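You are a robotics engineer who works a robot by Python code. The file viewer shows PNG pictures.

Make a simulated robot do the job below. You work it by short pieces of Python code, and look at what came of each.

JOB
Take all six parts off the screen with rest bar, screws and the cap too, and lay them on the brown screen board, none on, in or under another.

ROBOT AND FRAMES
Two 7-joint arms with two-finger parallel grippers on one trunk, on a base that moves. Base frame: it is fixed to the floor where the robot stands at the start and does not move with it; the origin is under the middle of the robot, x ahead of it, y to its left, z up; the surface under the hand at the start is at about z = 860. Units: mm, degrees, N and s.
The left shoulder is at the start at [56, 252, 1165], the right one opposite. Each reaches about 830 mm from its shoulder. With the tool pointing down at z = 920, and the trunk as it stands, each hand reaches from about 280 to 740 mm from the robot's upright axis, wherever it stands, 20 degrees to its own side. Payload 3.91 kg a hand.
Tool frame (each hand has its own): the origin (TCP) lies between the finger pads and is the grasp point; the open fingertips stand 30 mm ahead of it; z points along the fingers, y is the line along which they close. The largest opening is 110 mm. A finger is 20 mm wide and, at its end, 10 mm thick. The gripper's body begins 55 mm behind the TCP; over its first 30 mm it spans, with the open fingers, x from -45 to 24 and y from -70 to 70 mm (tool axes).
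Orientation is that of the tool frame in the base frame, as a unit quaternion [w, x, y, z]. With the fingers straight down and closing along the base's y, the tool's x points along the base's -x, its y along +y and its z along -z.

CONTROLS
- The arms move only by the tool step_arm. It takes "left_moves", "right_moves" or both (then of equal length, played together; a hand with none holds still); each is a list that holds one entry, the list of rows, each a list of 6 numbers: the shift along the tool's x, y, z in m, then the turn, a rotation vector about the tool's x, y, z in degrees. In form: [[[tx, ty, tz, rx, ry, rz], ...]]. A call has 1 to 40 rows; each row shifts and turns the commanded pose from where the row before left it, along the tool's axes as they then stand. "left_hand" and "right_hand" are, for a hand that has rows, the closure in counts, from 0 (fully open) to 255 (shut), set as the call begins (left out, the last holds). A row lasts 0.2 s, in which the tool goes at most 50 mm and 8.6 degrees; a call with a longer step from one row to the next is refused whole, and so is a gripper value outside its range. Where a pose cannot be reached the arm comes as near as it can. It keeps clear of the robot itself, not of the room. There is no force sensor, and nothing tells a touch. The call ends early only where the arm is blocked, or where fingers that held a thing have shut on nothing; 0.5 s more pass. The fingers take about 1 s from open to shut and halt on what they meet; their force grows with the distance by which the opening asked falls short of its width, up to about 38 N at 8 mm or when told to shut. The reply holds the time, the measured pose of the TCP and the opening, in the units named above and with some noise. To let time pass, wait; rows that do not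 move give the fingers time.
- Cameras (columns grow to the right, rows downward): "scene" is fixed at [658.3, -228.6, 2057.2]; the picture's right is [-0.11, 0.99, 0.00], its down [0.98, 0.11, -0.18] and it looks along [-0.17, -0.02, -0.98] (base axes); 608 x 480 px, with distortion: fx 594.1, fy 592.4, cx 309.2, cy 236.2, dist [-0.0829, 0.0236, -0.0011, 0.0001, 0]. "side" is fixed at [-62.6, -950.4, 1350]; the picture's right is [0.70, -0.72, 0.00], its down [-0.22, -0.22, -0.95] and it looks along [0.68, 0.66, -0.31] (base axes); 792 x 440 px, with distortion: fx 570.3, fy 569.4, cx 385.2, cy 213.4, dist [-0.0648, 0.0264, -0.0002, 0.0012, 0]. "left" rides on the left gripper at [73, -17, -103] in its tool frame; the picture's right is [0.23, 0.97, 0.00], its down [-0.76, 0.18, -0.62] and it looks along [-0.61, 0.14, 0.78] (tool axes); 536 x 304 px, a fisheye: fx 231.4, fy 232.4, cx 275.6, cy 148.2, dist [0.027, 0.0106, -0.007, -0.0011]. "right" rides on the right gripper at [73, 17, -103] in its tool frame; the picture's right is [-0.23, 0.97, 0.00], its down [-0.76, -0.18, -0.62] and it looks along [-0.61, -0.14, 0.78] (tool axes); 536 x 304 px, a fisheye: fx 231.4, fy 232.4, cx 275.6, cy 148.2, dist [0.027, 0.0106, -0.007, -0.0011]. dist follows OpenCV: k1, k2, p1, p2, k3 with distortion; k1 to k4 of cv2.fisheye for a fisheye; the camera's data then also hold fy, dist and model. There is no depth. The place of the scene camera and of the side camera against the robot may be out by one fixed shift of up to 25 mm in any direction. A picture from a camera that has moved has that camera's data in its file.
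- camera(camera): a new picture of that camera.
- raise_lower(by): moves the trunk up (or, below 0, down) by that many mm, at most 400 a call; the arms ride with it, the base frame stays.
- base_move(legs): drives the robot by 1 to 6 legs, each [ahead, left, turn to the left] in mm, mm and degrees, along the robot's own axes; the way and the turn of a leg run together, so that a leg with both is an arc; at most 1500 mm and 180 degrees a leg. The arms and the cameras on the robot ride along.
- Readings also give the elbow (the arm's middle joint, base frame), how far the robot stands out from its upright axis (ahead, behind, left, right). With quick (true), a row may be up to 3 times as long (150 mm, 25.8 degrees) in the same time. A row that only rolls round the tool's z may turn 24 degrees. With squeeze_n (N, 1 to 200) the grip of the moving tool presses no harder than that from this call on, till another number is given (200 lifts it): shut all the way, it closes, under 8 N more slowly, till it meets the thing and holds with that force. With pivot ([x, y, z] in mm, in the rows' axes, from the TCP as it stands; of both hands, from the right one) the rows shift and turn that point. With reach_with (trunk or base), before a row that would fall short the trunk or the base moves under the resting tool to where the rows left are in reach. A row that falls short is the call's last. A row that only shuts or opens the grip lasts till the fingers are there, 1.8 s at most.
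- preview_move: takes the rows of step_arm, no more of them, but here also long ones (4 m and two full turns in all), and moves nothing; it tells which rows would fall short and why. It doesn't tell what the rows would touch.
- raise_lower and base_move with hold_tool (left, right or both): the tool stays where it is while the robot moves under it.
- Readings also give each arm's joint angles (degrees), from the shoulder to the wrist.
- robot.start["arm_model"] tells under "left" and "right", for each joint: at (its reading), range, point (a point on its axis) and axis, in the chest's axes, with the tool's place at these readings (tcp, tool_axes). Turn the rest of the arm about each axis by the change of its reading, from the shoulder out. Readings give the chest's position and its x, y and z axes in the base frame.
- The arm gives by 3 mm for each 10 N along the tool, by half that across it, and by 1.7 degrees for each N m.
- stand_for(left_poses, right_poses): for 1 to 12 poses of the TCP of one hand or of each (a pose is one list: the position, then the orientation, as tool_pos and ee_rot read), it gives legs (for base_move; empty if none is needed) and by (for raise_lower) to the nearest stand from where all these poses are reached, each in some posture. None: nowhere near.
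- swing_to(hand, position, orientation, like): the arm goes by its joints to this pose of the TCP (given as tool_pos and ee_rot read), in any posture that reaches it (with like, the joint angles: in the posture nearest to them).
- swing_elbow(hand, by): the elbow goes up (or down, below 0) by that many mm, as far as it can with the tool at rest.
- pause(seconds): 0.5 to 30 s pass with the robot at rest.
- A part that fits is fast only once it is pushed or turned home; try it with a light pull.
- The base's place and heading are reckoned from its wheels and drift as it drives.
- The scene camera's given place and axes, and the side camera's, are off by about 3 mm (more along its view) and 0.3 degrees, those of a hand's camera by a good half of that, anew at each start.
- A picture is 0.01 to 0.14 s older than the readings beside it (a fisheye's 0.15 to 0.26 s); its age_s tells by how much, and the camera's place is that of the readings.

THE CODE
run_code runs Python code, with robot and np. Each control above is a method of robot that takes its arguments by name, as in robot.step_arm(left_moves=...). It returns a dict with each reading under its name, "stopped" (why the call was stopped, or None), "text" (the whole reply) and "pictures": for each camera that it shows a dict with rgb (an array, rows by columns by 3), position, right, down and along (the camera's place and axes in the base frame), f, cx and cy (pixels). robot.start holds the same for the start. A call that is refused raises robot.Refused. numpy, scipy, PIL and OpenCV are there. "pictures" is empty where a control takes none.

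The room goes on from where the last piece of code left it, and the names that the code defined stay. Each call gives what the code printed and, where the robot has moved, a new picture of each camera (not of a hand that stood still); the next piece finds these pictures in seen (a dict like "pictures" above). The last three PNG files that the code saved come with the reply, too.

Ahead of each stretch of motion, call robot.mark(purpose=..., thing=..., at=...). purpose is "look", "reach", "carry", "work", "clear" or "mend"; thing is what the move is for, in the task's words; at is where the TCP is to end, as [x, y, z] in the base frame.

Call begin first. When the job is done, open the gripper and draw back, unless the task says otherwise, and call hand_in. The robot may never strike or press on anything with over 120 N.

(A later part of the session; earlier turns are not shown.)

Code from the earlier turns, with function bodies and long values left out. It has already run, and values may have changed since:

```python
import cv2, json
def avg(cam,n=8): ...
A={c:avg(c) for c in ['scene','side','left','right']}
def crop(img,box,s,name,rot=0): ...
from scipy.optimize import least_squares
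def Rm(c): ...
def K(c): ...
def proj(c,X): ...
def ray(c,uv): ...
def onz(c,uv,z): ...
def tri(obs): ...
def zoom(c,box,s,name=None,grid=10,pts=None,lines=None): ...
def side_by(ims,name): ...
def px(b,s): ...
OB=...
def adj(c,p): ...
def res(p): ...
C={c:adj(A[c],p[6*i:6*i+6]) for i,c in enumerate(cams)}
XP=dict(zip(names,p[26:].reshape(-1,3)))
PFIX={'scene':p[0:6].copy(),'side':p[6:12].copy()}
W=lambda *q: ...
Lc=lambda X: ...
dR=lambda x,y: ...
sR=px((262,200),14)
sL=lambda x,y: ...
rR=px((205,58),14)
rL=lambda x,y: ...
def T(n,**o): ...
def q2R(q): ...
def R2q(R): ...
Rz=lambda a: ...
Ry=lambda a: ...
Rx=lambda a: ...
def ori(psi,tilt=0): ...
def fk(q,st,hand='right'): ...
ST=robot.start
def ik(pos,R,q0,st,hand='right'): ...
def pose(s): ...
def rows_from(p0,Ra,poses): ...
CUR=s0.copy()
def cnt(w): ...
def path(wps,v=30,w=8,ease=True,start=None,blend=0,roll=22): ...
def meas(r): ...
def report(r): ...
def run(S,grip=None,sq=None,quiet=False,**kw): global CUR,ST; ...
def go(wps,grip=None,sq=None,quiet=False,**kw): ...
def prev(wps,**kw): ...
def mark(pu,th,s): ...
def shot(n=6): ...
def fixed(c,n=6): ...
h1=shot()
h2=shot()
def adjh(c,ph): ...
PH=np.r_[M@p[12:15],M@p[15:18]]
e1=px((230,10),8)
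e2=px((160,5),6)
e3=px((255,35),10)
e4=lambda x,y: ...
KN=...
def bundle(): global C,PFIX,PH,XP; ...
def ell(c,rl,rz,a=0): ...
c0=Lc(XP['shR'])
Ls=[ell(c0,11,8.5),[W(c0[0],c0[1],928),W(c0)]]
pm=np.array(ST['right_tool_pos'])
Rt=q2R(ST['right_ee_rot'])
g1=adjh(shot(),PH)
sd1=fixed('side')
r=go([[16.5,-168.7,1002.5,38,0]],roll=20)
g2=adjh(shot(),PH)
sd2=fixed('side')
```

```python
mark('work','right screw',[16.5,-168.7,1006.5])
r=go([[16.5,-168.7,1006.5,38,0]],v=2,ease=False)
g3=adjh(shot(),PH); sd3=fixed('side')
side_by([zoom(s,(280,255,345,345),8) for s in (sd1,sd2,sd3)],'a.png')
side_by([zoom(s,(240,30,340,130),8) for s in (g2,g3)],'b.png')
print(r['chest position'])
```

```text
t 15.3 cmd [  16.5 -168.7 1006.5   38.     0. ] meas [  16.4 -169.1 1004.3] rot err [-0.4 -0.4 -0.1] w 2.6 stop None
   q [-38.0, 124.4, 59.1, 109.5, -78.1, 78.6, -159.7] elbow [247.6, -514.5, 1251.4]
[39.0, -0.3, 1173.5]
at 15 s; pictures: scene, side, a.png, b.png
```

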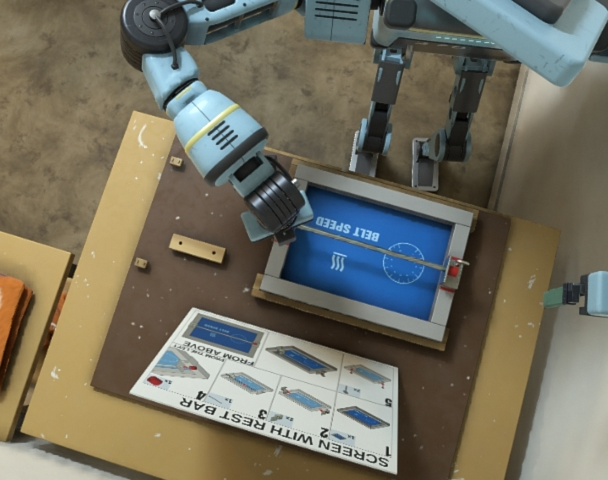

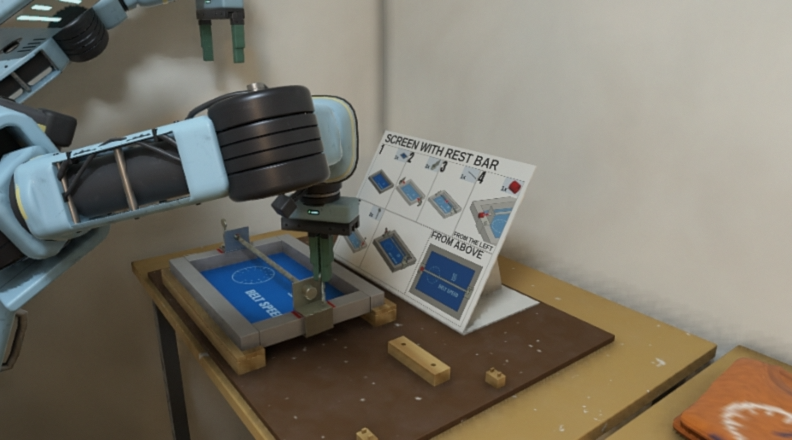

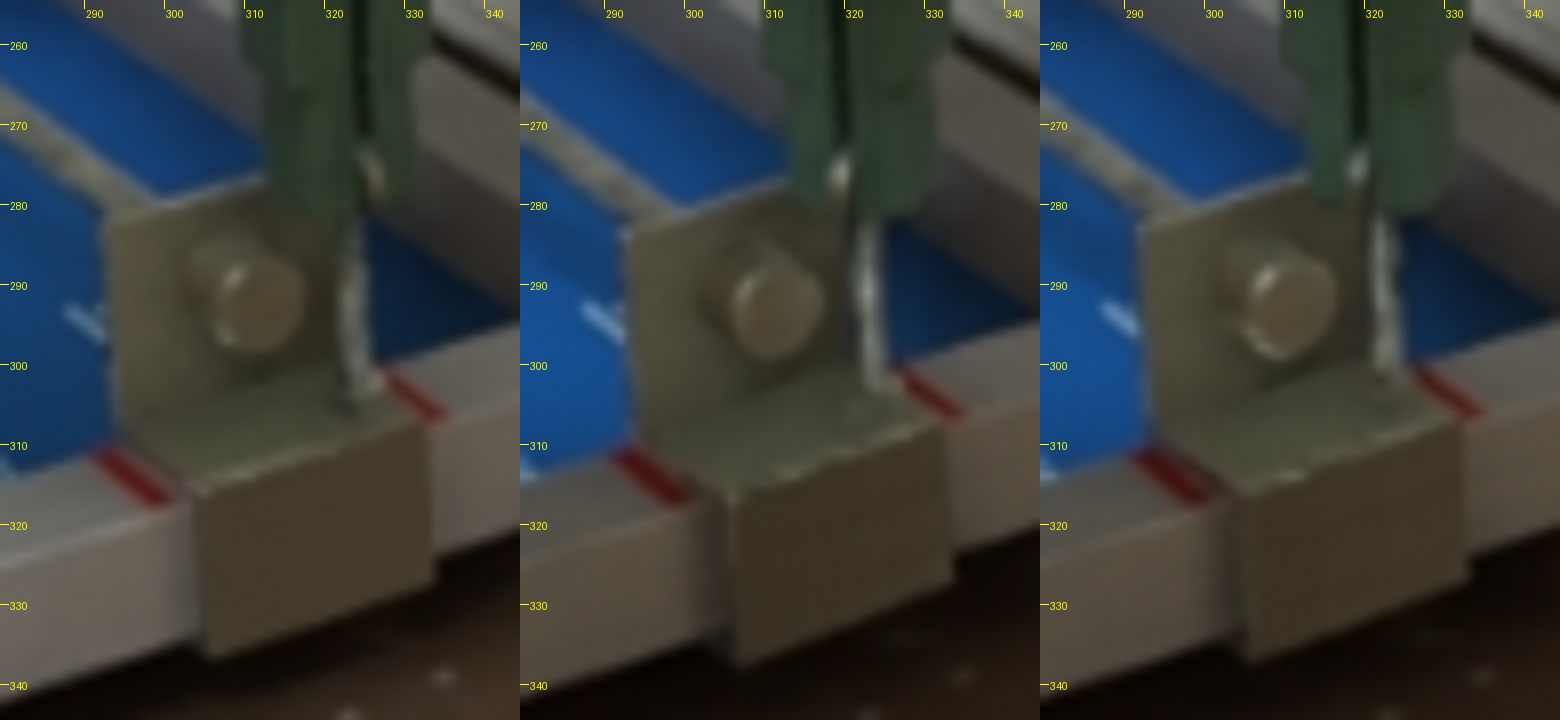

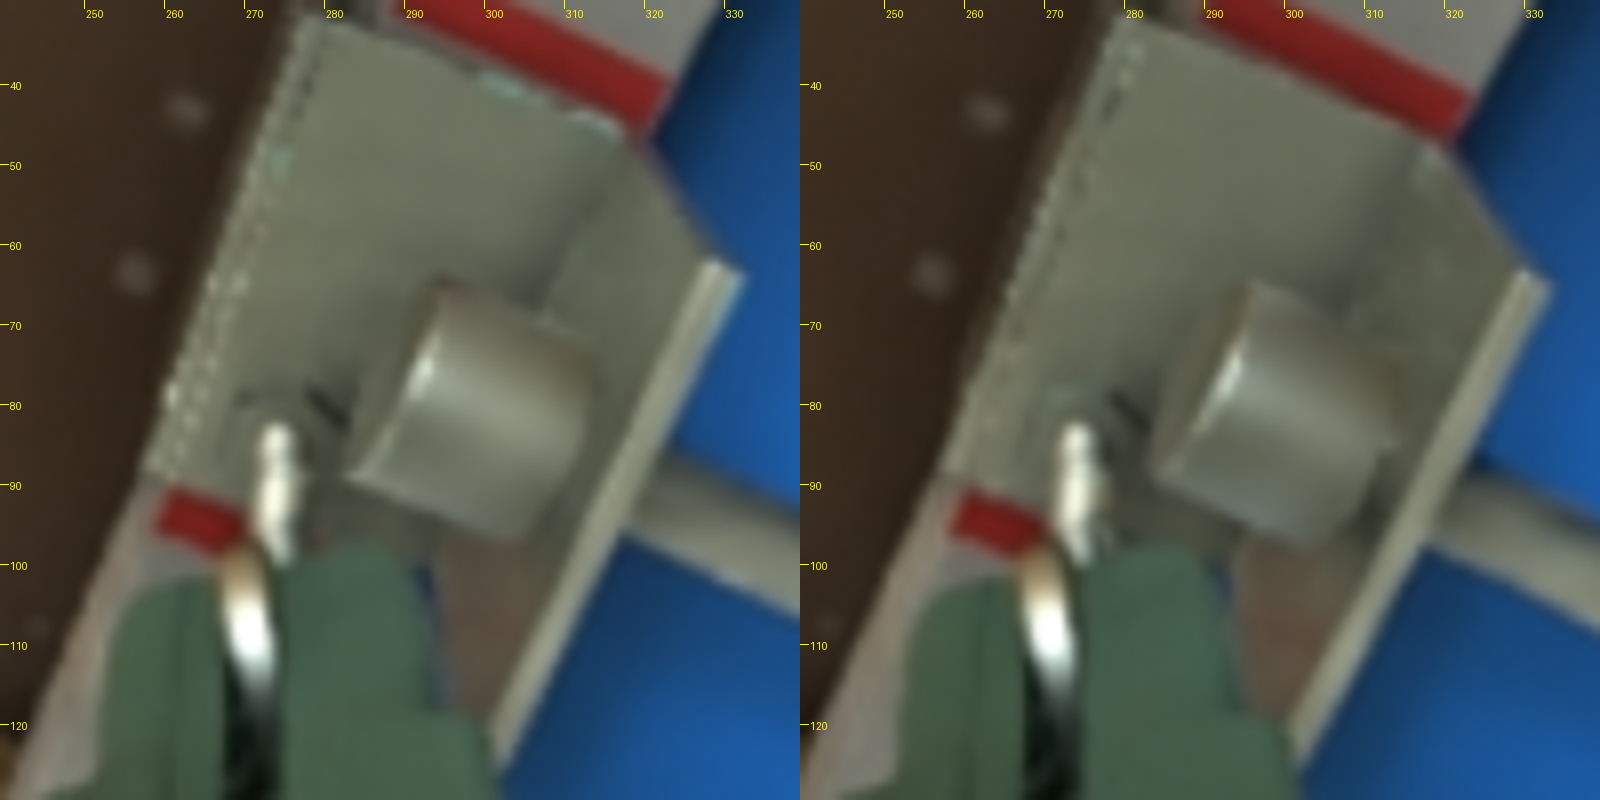

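```python
def rollpath(psi1,z_first=None,end=None,step=22):
    s=CUR.copy(); sg=np.sign(psi1-s[3]); out=[]
    s[3]+=sg*8
    if z_first is not None: s[2]=z_first
    out.append(s.copy()); n=int(np.ceil(abs(psi1-sg*8-s[3])/step))
    for a in np.linspace(s[3],psi1-sg*8,n+1)[1:]:
        s[3]=a; out.append(s.copy())
    s[3]=psi1
    if end is not None: s[:3]=end
    out.append(s.copy()); return out
def stroke(thing,al,zg,psi_end=28,pull=4):
    mark('reach',thing,[*al,zg])
    run([CUR.copy()],grip=cnt(34),quiet=True)
    r=run(rollpath(CUR[3]-180,end=[*al,zg]))
    global g_open; g_open=adjh(shot(3),PH)
    r=run([CUR.copy()],grip=255)
    assert 1.5<r['right_gripper_width']<5
    mark('work',thing,[*al,zg+pull])
    r=run(rollpath(psi_end,z_first=zg+pull,step=20)); print(r['chest position'])
    return r
r=stroke('right screw',[16.5,-168.9],1003)
g4=adjh(shot(),PH); sd4=fixed('side')
side_by([zoom(s,(280,255,345,345),8) for s in (sd1,sd3,sd4)],'a.png')
side_by([zoom(s,(225,30,325,150),8) for s in (g_open,g4)],'b.png')
```

```text
t 18.6 cmd [  16.5 -168.9 1003.  -142.     0. ] meas [  16.8 -167.5 1002.9] rot err [0.1 0.2 0.1] w 33.8 stop None
   q [-28.9, 128.6, 46.2, 109.2, -72.3, 71.2, 17.8] elbow [249.1, -500.0, 1286.1]
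t 19.3 cmd [  16.5 -168.9 1003.  -142.     0. ] meas [  17.1 -168.  1002.9] rot err [-0.1 -0.  -0. ] w 2.6 stop None
   q [-28.9, 128.6, 46.1, 109.2, -72.6, 71.1, 17.9] elbow [247.4, -496.7, 1285.9]
t 21.7 cmd [  16.5 -168.9 1007.    28.     0. ] meas [  16.7 -171.3 1005.4] rot err [-0.3  0.3 -0.2] w 2.5 stop None
   q [-37.7, 124.7, 58.4, 109.0, -77.2, 78.5, -150.1] elbow [248.8, -512.4, 1254.3]
[39.6, -0.3, 1175.4]
at 22 s; pictures: scene, right, side, a.png, b.png
```

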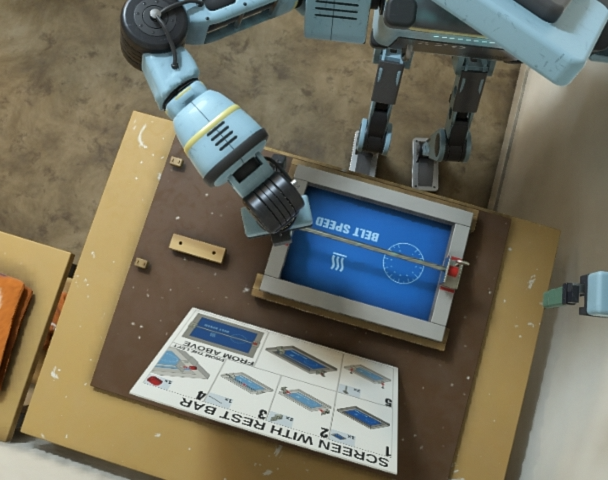

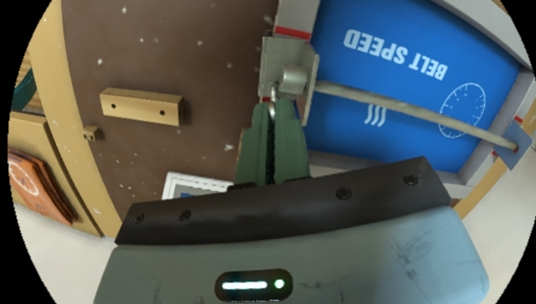

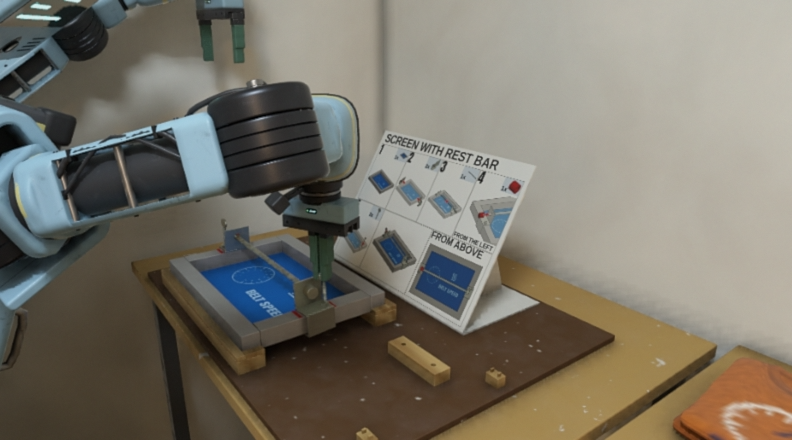

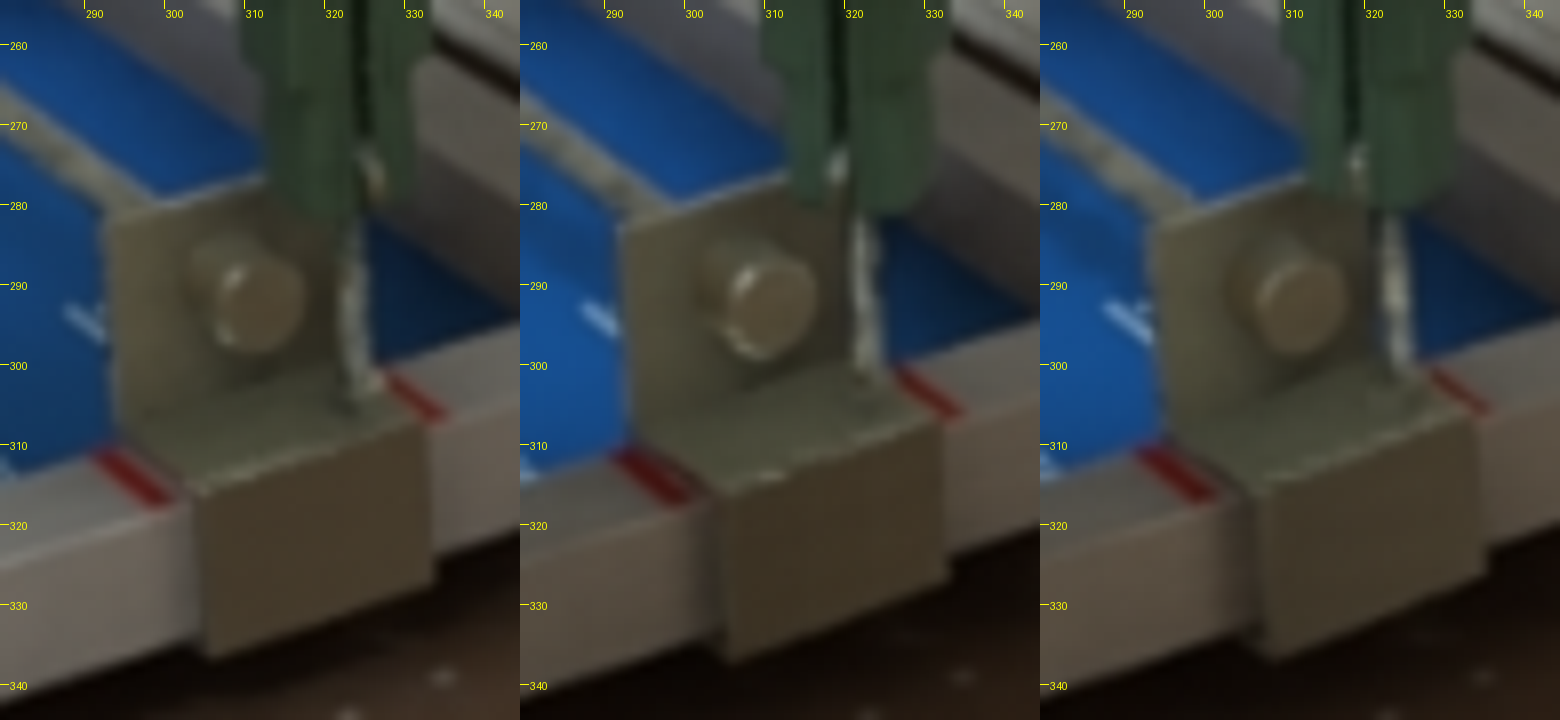

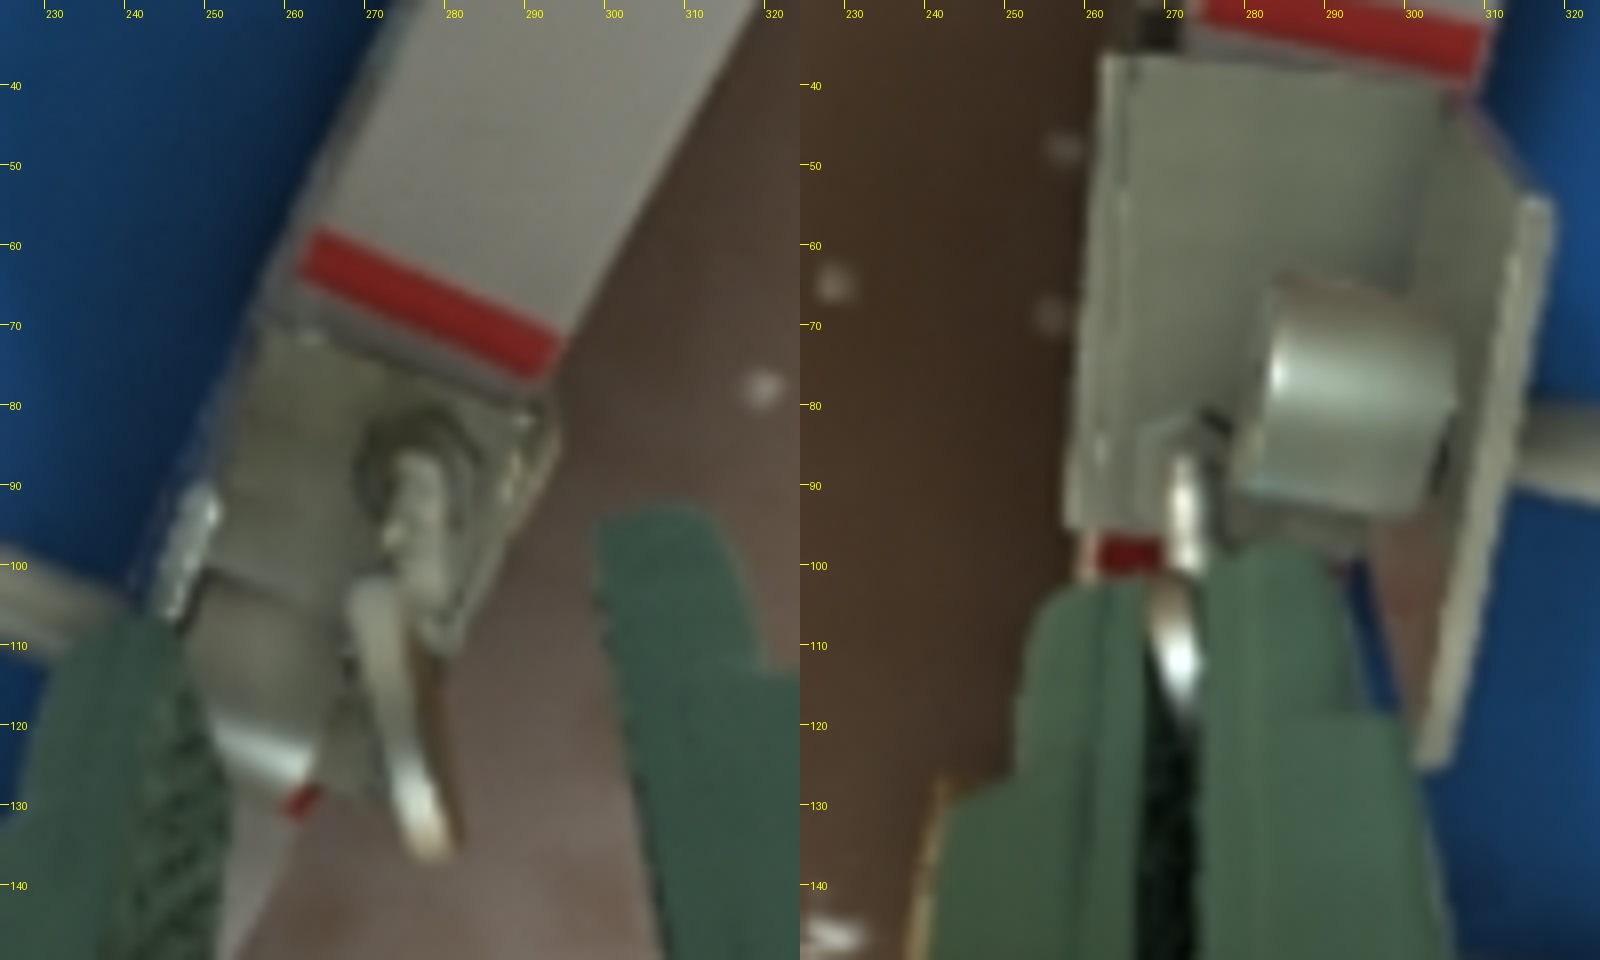

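```python
print('head when free',Lc(onz(g_open,(274.3,119),981)))
print('head now',Lc(onz(g4,(273,118),983)))
def shift(a,b,box):
    g=lambda c:cv2.cvtColor(c['rgb'][box[1]:box[3],box[0]:box[2]],cv2.COLOR_RGB2GRAY).astype(np.float32)
    try:
        cc,w=cv2.findTransformECC(g(a),g(b),np.eye(2,3,dtype=np.float32),cv2.MOTION_TRANSLATION,(3,100,1e-5),None,1); return np.round(w[:,2].astype(float),2).tolist()
    except Exception as e: return None
for s in (sd1,sd2,sd3,sd4): print(shift(C['side'],s,(240,285,285,318)),shift(C['side'],s,(232,325,270,345)),shift(C['side'],s,(228,262,278,286)),shift(C['side'],s,(380,330,455,390)))
side_by([zoom(s,(225,270,405,380),4) for s in (sd1,sd4)],'a.png')
```

```text
head when free [  14.5 -168.8  981. ]
head now [  16.8 -170.9  983. ]
[-0.02, 0.01] [0.05, 0.84] [0.03, -0.06] [0.02, 0.0]
[-0.42, -0.39] [0.14, 0.47] [-0.39, -0.09] [0.19, 0.11]
[-0.41, -0.37] [0.28, 0.54] [-0.36, -0.14] [0.19, 0.11]
[0.09, -0.56] [1.73, 1.57] [-0.1, -0.2] [0.19, 0.11]
at 22 s; pictures: a.png
```

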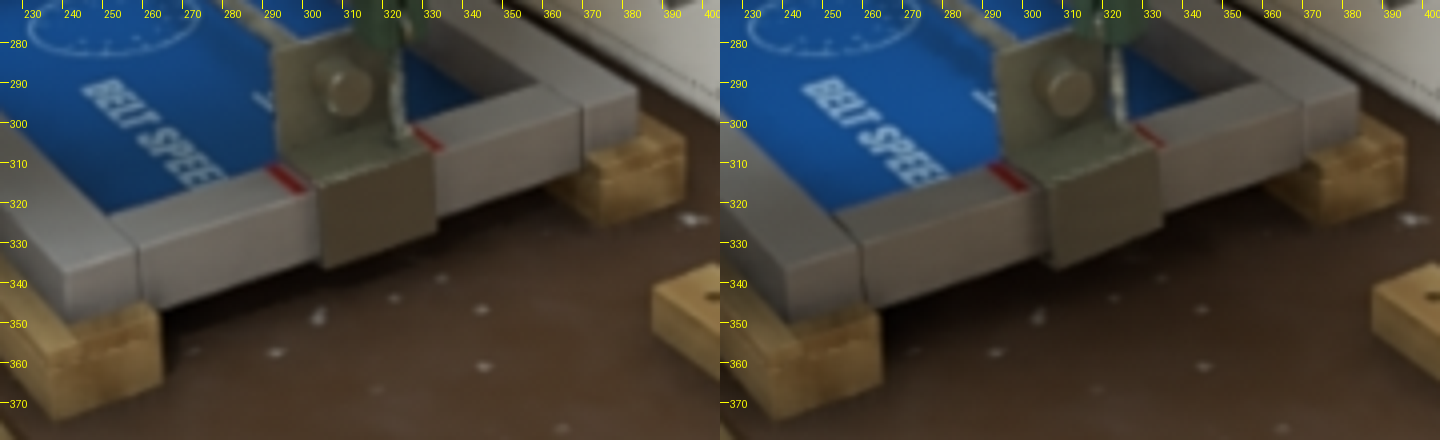

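```python
mark('reach','right screw',[16,-169,1004])
r=run([CUR.copy()],grip=cnt(34)); print(r['chest position'])
g=adjh(shot(),PH); sd5=fixed('side')
def head(c,psi,rl=12,rz=8.5):
    d=Rz(psi)@[1,0,0]; return [W(np.array(c)+d*rl*np.cos(t)+[0,0,rz*np.sin(t)]) for t in np.linspace(0,2*np.pi,25)]
side_by([zoom(g,(235,60,315,150),10),zoom(sd5,(290,255,350,345),10)],'a.png')
```

```text
t 22.4 cmd [  16.5 -168.9 1007.    28.     0. ] meas [  16.1 -169.1 1008.1] rot err [-0.3 -0.3 -0.1] w 33.8 stop None
   q [-37.4, 124.5, 58.5, 109.3, -77.5, 78.3, -149.9] elbow [248.9, -510.8, 1256.1]
[39.3, -0.0, 1175.4]
at 22 s; pictures: scene, right, side, a.png
```

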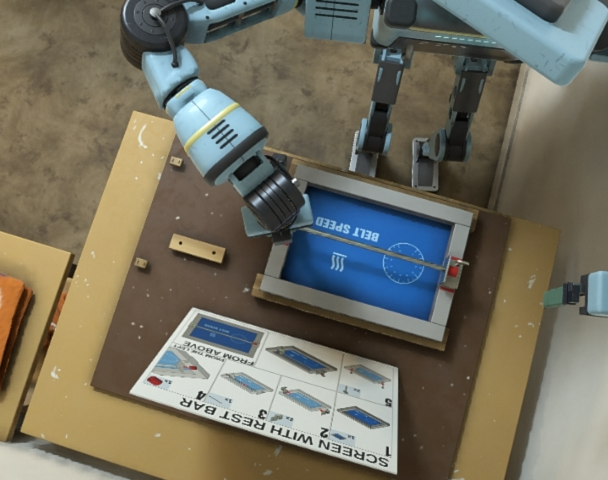

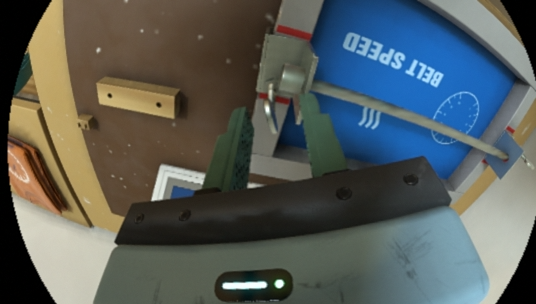

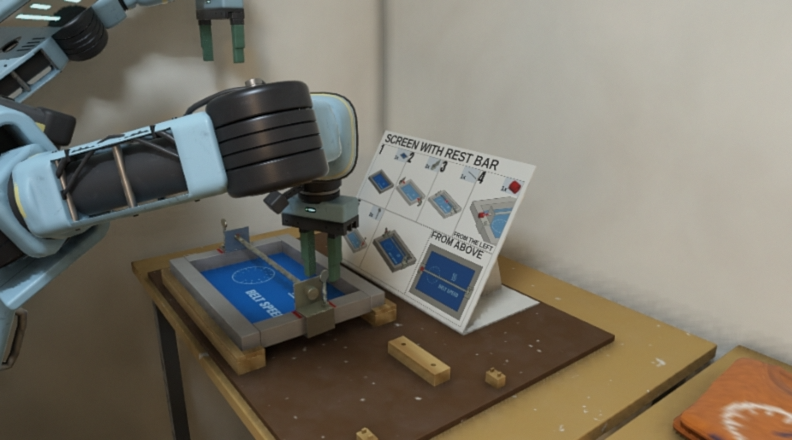

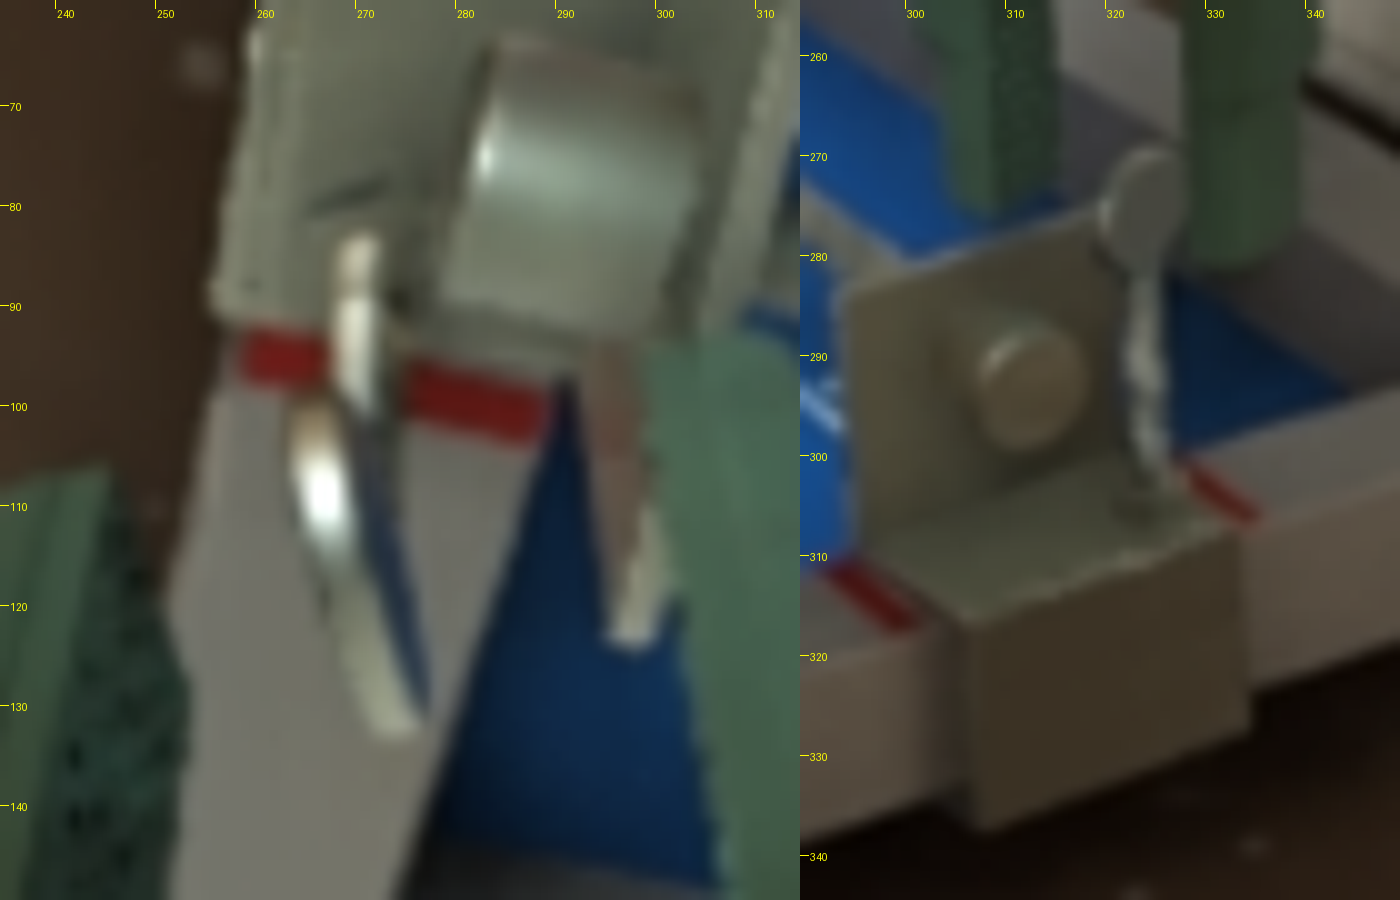

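```python
X,e=tri([(g,(270.3,116.2)),(sd5,(323.8,274.9))]); hc=Lc(X); print(hc,e)
def stroke2(thing,al,zg,al_end,psi_end=28,pull=4):
    global g_open
    mark('reach',thing,[*al,zg])
    r=run(rollpath(CUR[3]-180,end=[*al,zg])); z0=r['right_tool_pos'][2]
    g_open=adjh(shot(3),PH)
    r=run([CUR.copy()],grip=255); z1=r['right_tool_pos'][2]
    assert 1.5<r['right_gripper_width']<5
    mark('work',thing,[*al_end,zg+pull])
    r=run(rollpath(psi_end,z_first=zg+pull/2,step=20,end=[*al_end,zg+pull])); print(r['chest position'],'rise',r['right_tool_pos'][2]-z1)
    return r
r=stroke2('right screw',hc[:2],1003,[16.5,-169.5])
g4=adjh(shot(),PH); sd4=fixed('side')
side_by([zoom(s,(280,255,345,345),8) for s in (sd1,sd5,sd4)],'a.png')
side_by([zoom(s,(225,30,325,150),8) for s in (g_open,g4)],'b.png')
```

```text
[  18.  -170.1  980.8] [array([-0.3,  0.6]), array([-0.2,  0.2])]
t 24.8 cmd [  18.  -170.1 1003.  -152.     0. ] meas [  18.4 -170.1 1004. ] rot err [ 0.1  0.1 -0.3] w 33.8 stop None
   q [-28.8, 128.7, 45.8, 108.6, -71.9, 71.1, 27.5] elbow [249.4, -495.3, 1286.8]
t 25.6 cmd [  18.  -170.1 1003.  -152.     0. ] meas [  18.3 -170.2 1003.8] rot err [ 0.   0.  -0.3] w 2.7 stop None
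   q [-28.8, 128.8, 45.8, 108.7, -72.0, 71.1, 27.6] elbow [249.4, -495.3, 1286.8]
t 28.4 cmd [  16.5 -169.5 1007.    28.     0. ] meas [  15.9 -170.2 1004.3] rot err [-0.4 -0.1  0.1] w 2.8 stop None
   q [-37.1, 124.7, 58.0, 109.3, -77.5, 78.1, -150.0] elbow [248.3, -511.2, 1253.4]
[38.8, -1.4, 1173.0] rise 0.5
at 28 s; pictures: scene, right, side, a.png, b.png
```

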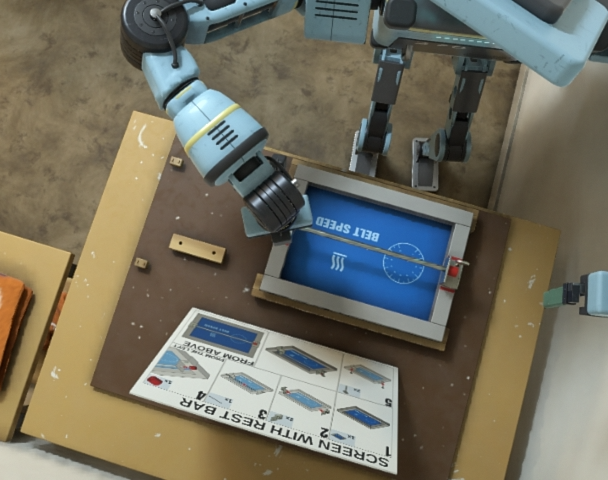

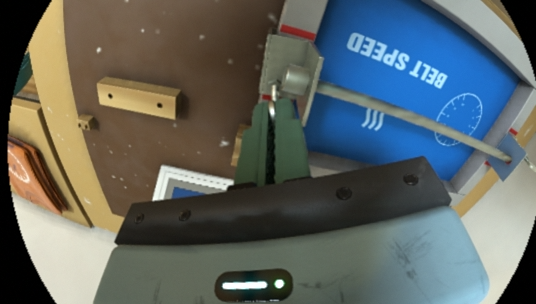

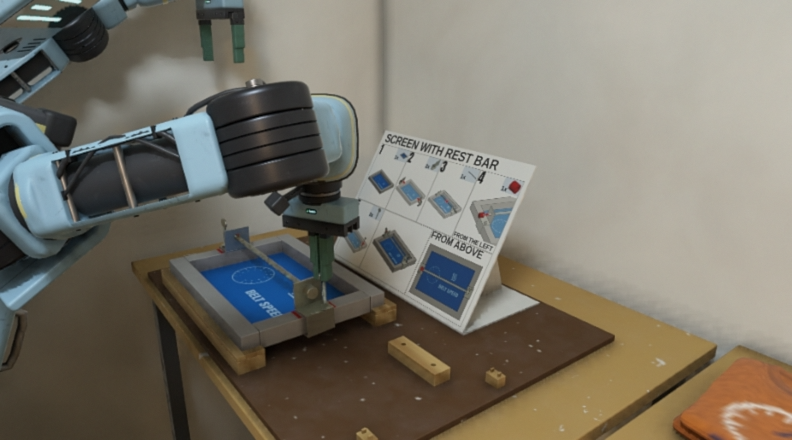

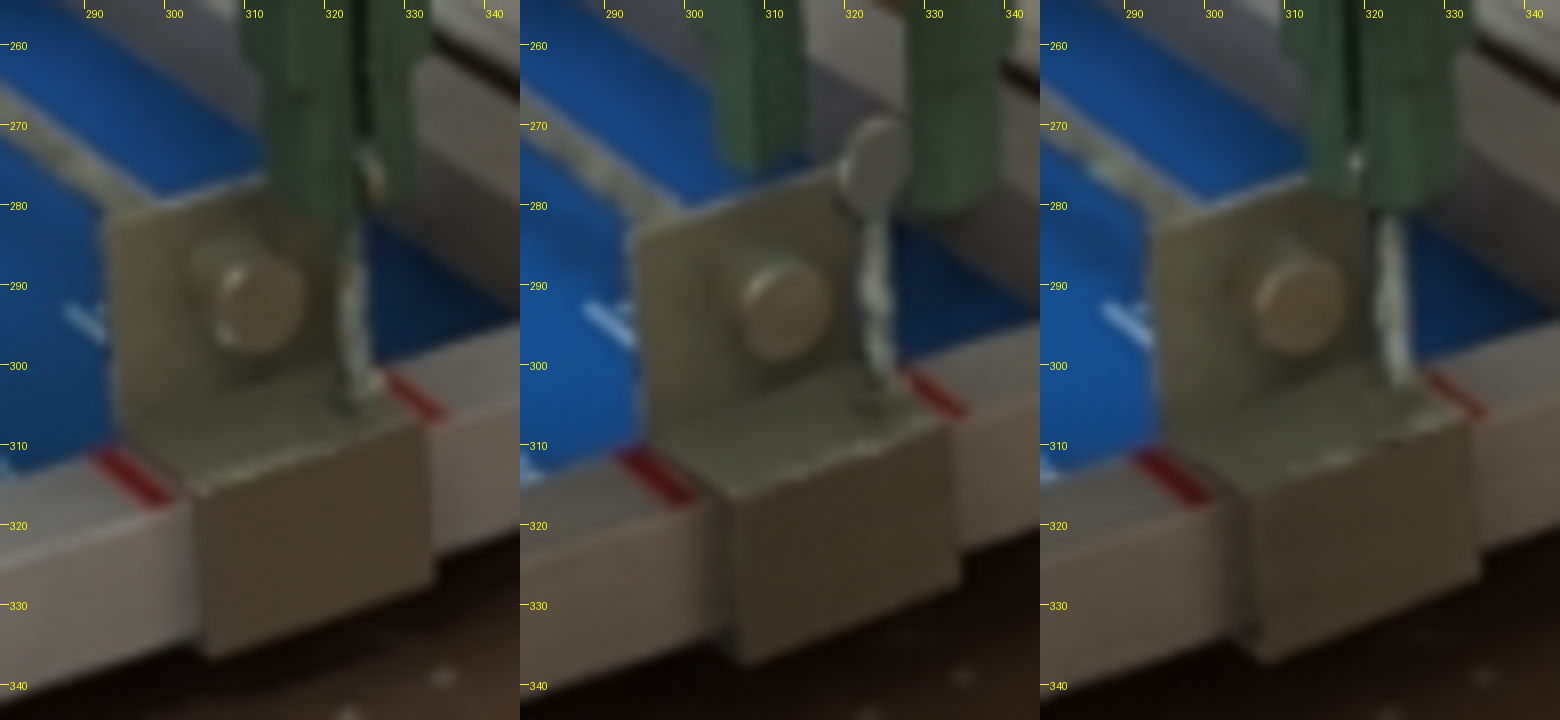

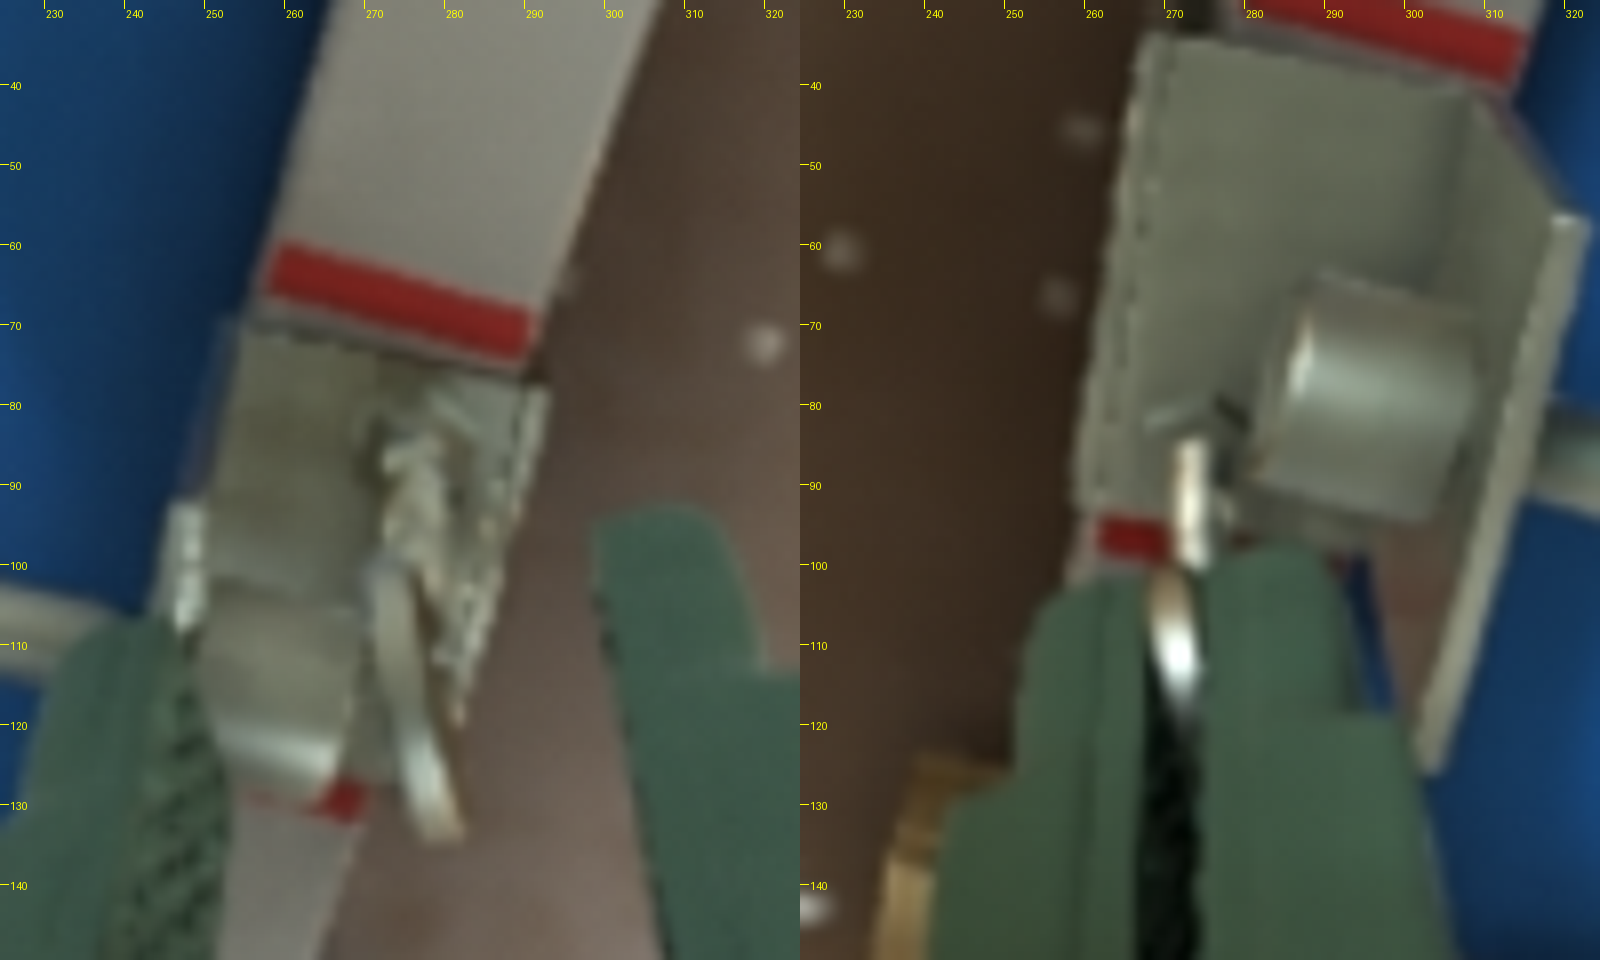

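```python
def cycle(thing,al,zg,pull=4,psi_end=28):
    global g_open,sd_open
    mark('reach',thing,[*al,zg])
    run([CUR.copy()],grip=cnt(34),quiet=True)
    r=run(rollpath(CUR[3]-180,end=[*al,zg]),quiet=True)
    g_open=adjh(shot(3),PH); sd_open=fixed('side',3)
    r=run([CUR.copy()],grip=255); z1=r['right_tool_pos'][2]; c1=r['chest position'][2]
    assert 1.5<r['right_gripper_width']<5
    mark('work',thing,[*al,zg+pull])
    r=run(rollpath(psi_end,z_first=zg+pull,step=20)); rise=r['right_tool_pos'][2]-z1
    print('rise',round(rise,1),'chest',round(r['chest position'][2]-c1,1))
    return rise
rise=cycle('right screw',[16.5,-169.7],1003.5)
g4=adjh(shot(),PH); sd4=fixed('side')
side_by([zoom(s,(280,255,345,345),8) for s in (sd5,sd_open,sd4)],'a.png')
side_by([zoom(s,(225,30,325,150),8) for s in (g_open,g4)],'b.png')
```

```text
t 32.2 cmd [  16.5 -169.7 1003.5 -152.     0. ] meas [  17.1 -170.3 1002. ] rot err [ 0.   0.  -0.1] w 3.8 stop None
   q [-29.2, 128.4, 46.0, 109.1, -72.6, 70.9, 27.8] elbow [247.8, -498.0, 1283.2]
t 34.8 cmd [  16.5 -169.7 1007.5   28.     0. ] meas [  17.3 -169.2 1005.2] rot err [ 0.   0.  -0.1] w 3.6 stop None
   q [-38.4, 124.2, 59.4, 109.0, -77.7, 78.7, -150.3] elbow [248.5, -512.3, 1248.0]
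rise 3.2 chest -0.1
at 35 s; pictures: scene, side, a.png, b.png
```

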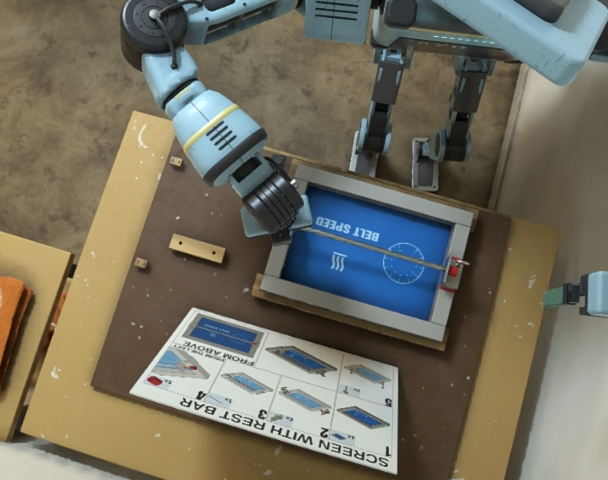

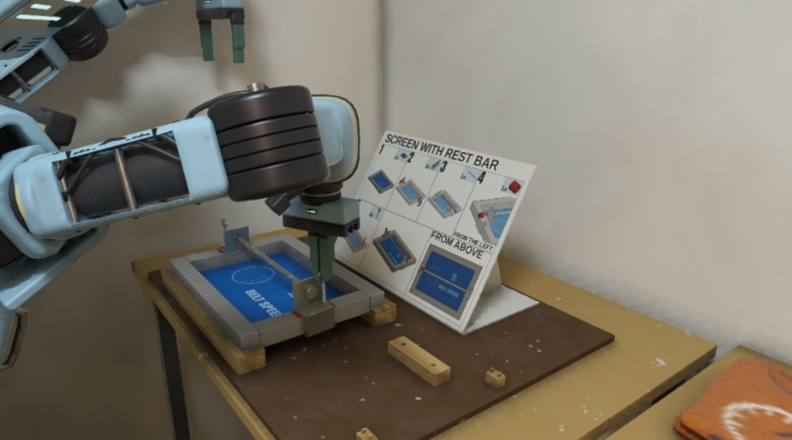

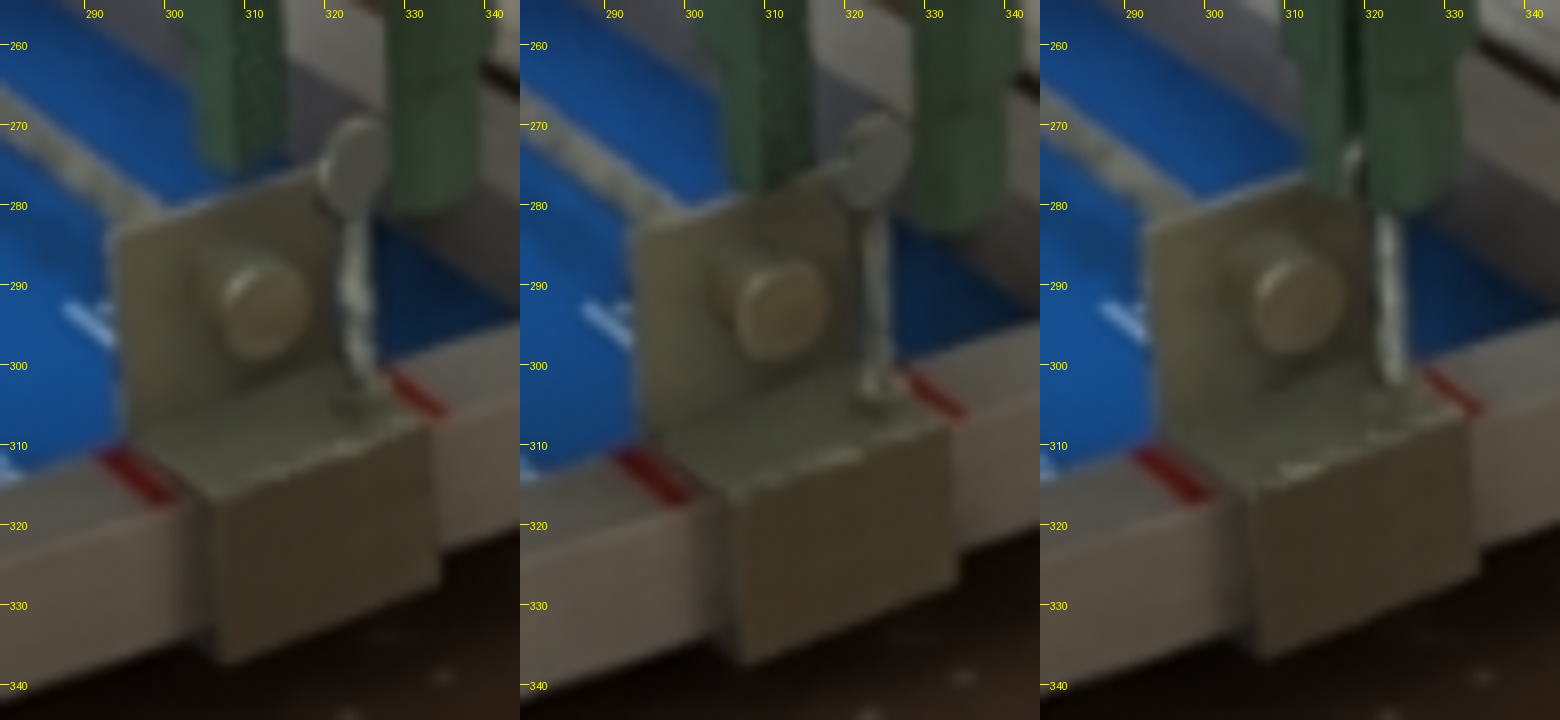

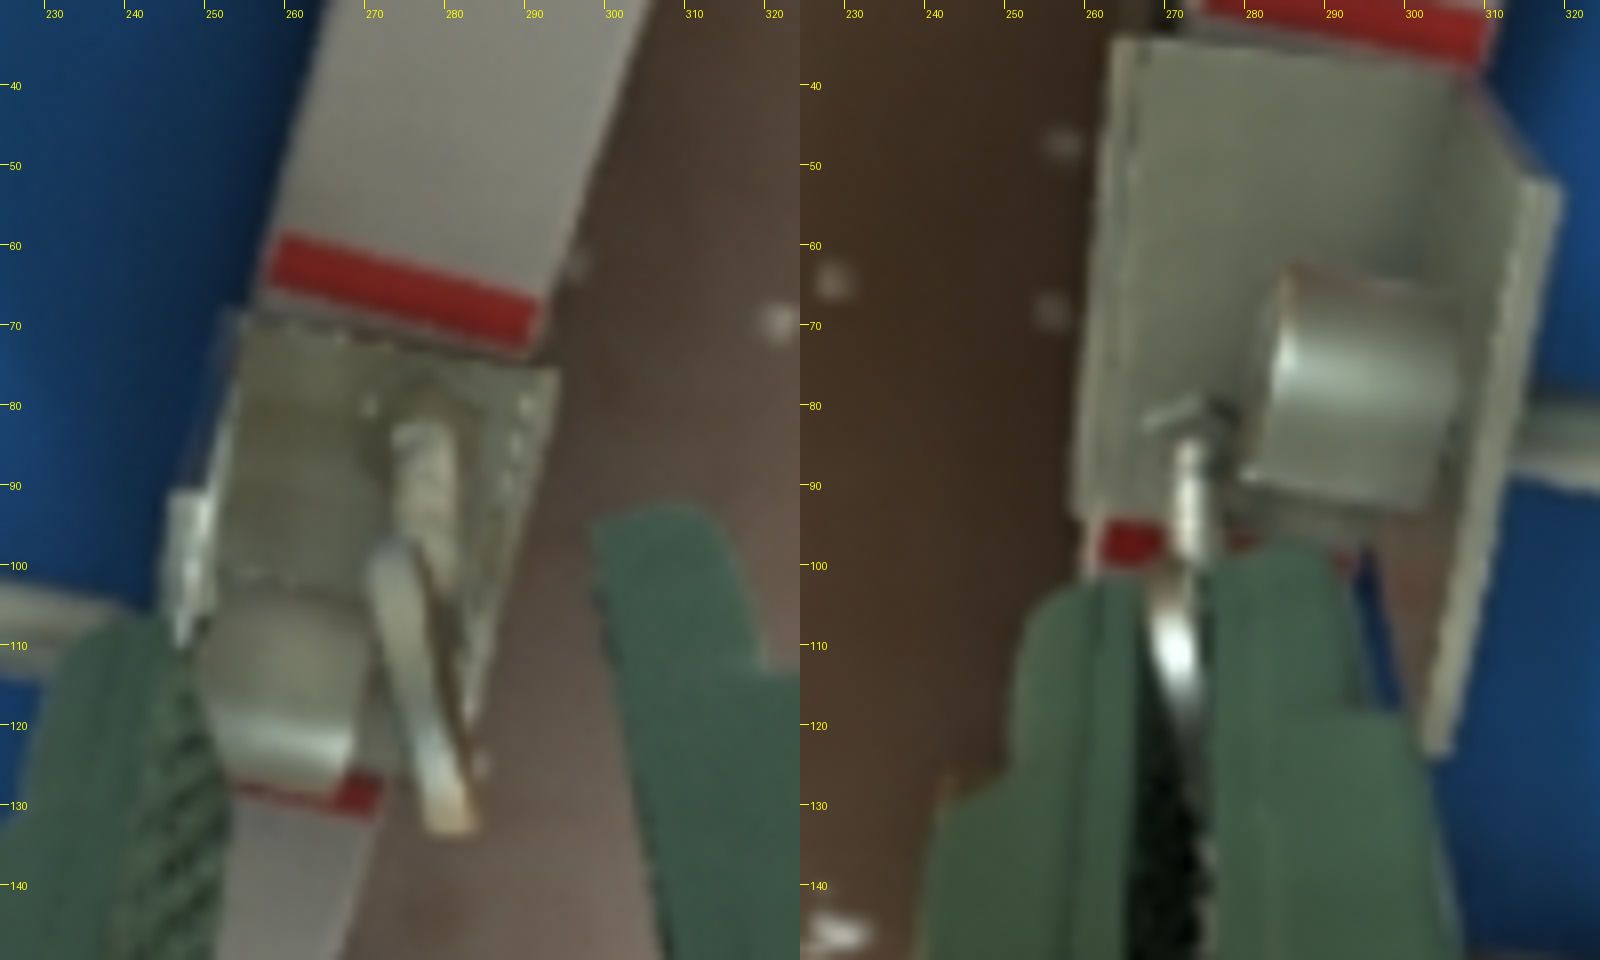

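```python
def view():
    global g4,sd4
    g4=adjh(shot(),PH); sd4=fixed('side')
    side_by([zoom(s,(280,255,345,345),10) for s in (sd_open,sd4)],'a.png')
    side_by([zoom(s,(225,30,325,150),8) for s in (g_open,g4)],'b.png')
rise=cycle('right screw',[16.5,-169.9],1005.5)
view()
```

```text
t 38.6 cmd [  16.5 -169.9 1005.5 -152.     0. ] meas [  17.5 -169.3 1005.4] rot err [ 0.1  0.  -0.1] w 2.8 stop None
   q [-28.4, 128.5, 45.9, 109.1, -72.0, 71.2, 27.6] elbow [247.5, -499.2, 1285.1]
t 41.2 cmd [  16.5 -169.9 1009.5   28.     0. ] meas [  17.5 -169.3 1008.5] rot err [-0.4 -0.   0.1] w 2.7 stop None
   q [-36.9, 124.6, 58.3, 109.2, -77.0, 78.5, -150.3] elbow [248.0, -511.8, 1253.6]
rise 3.1 chest 0.0
at 41 s; pictures: scene, right, side, a.png, b.png
```

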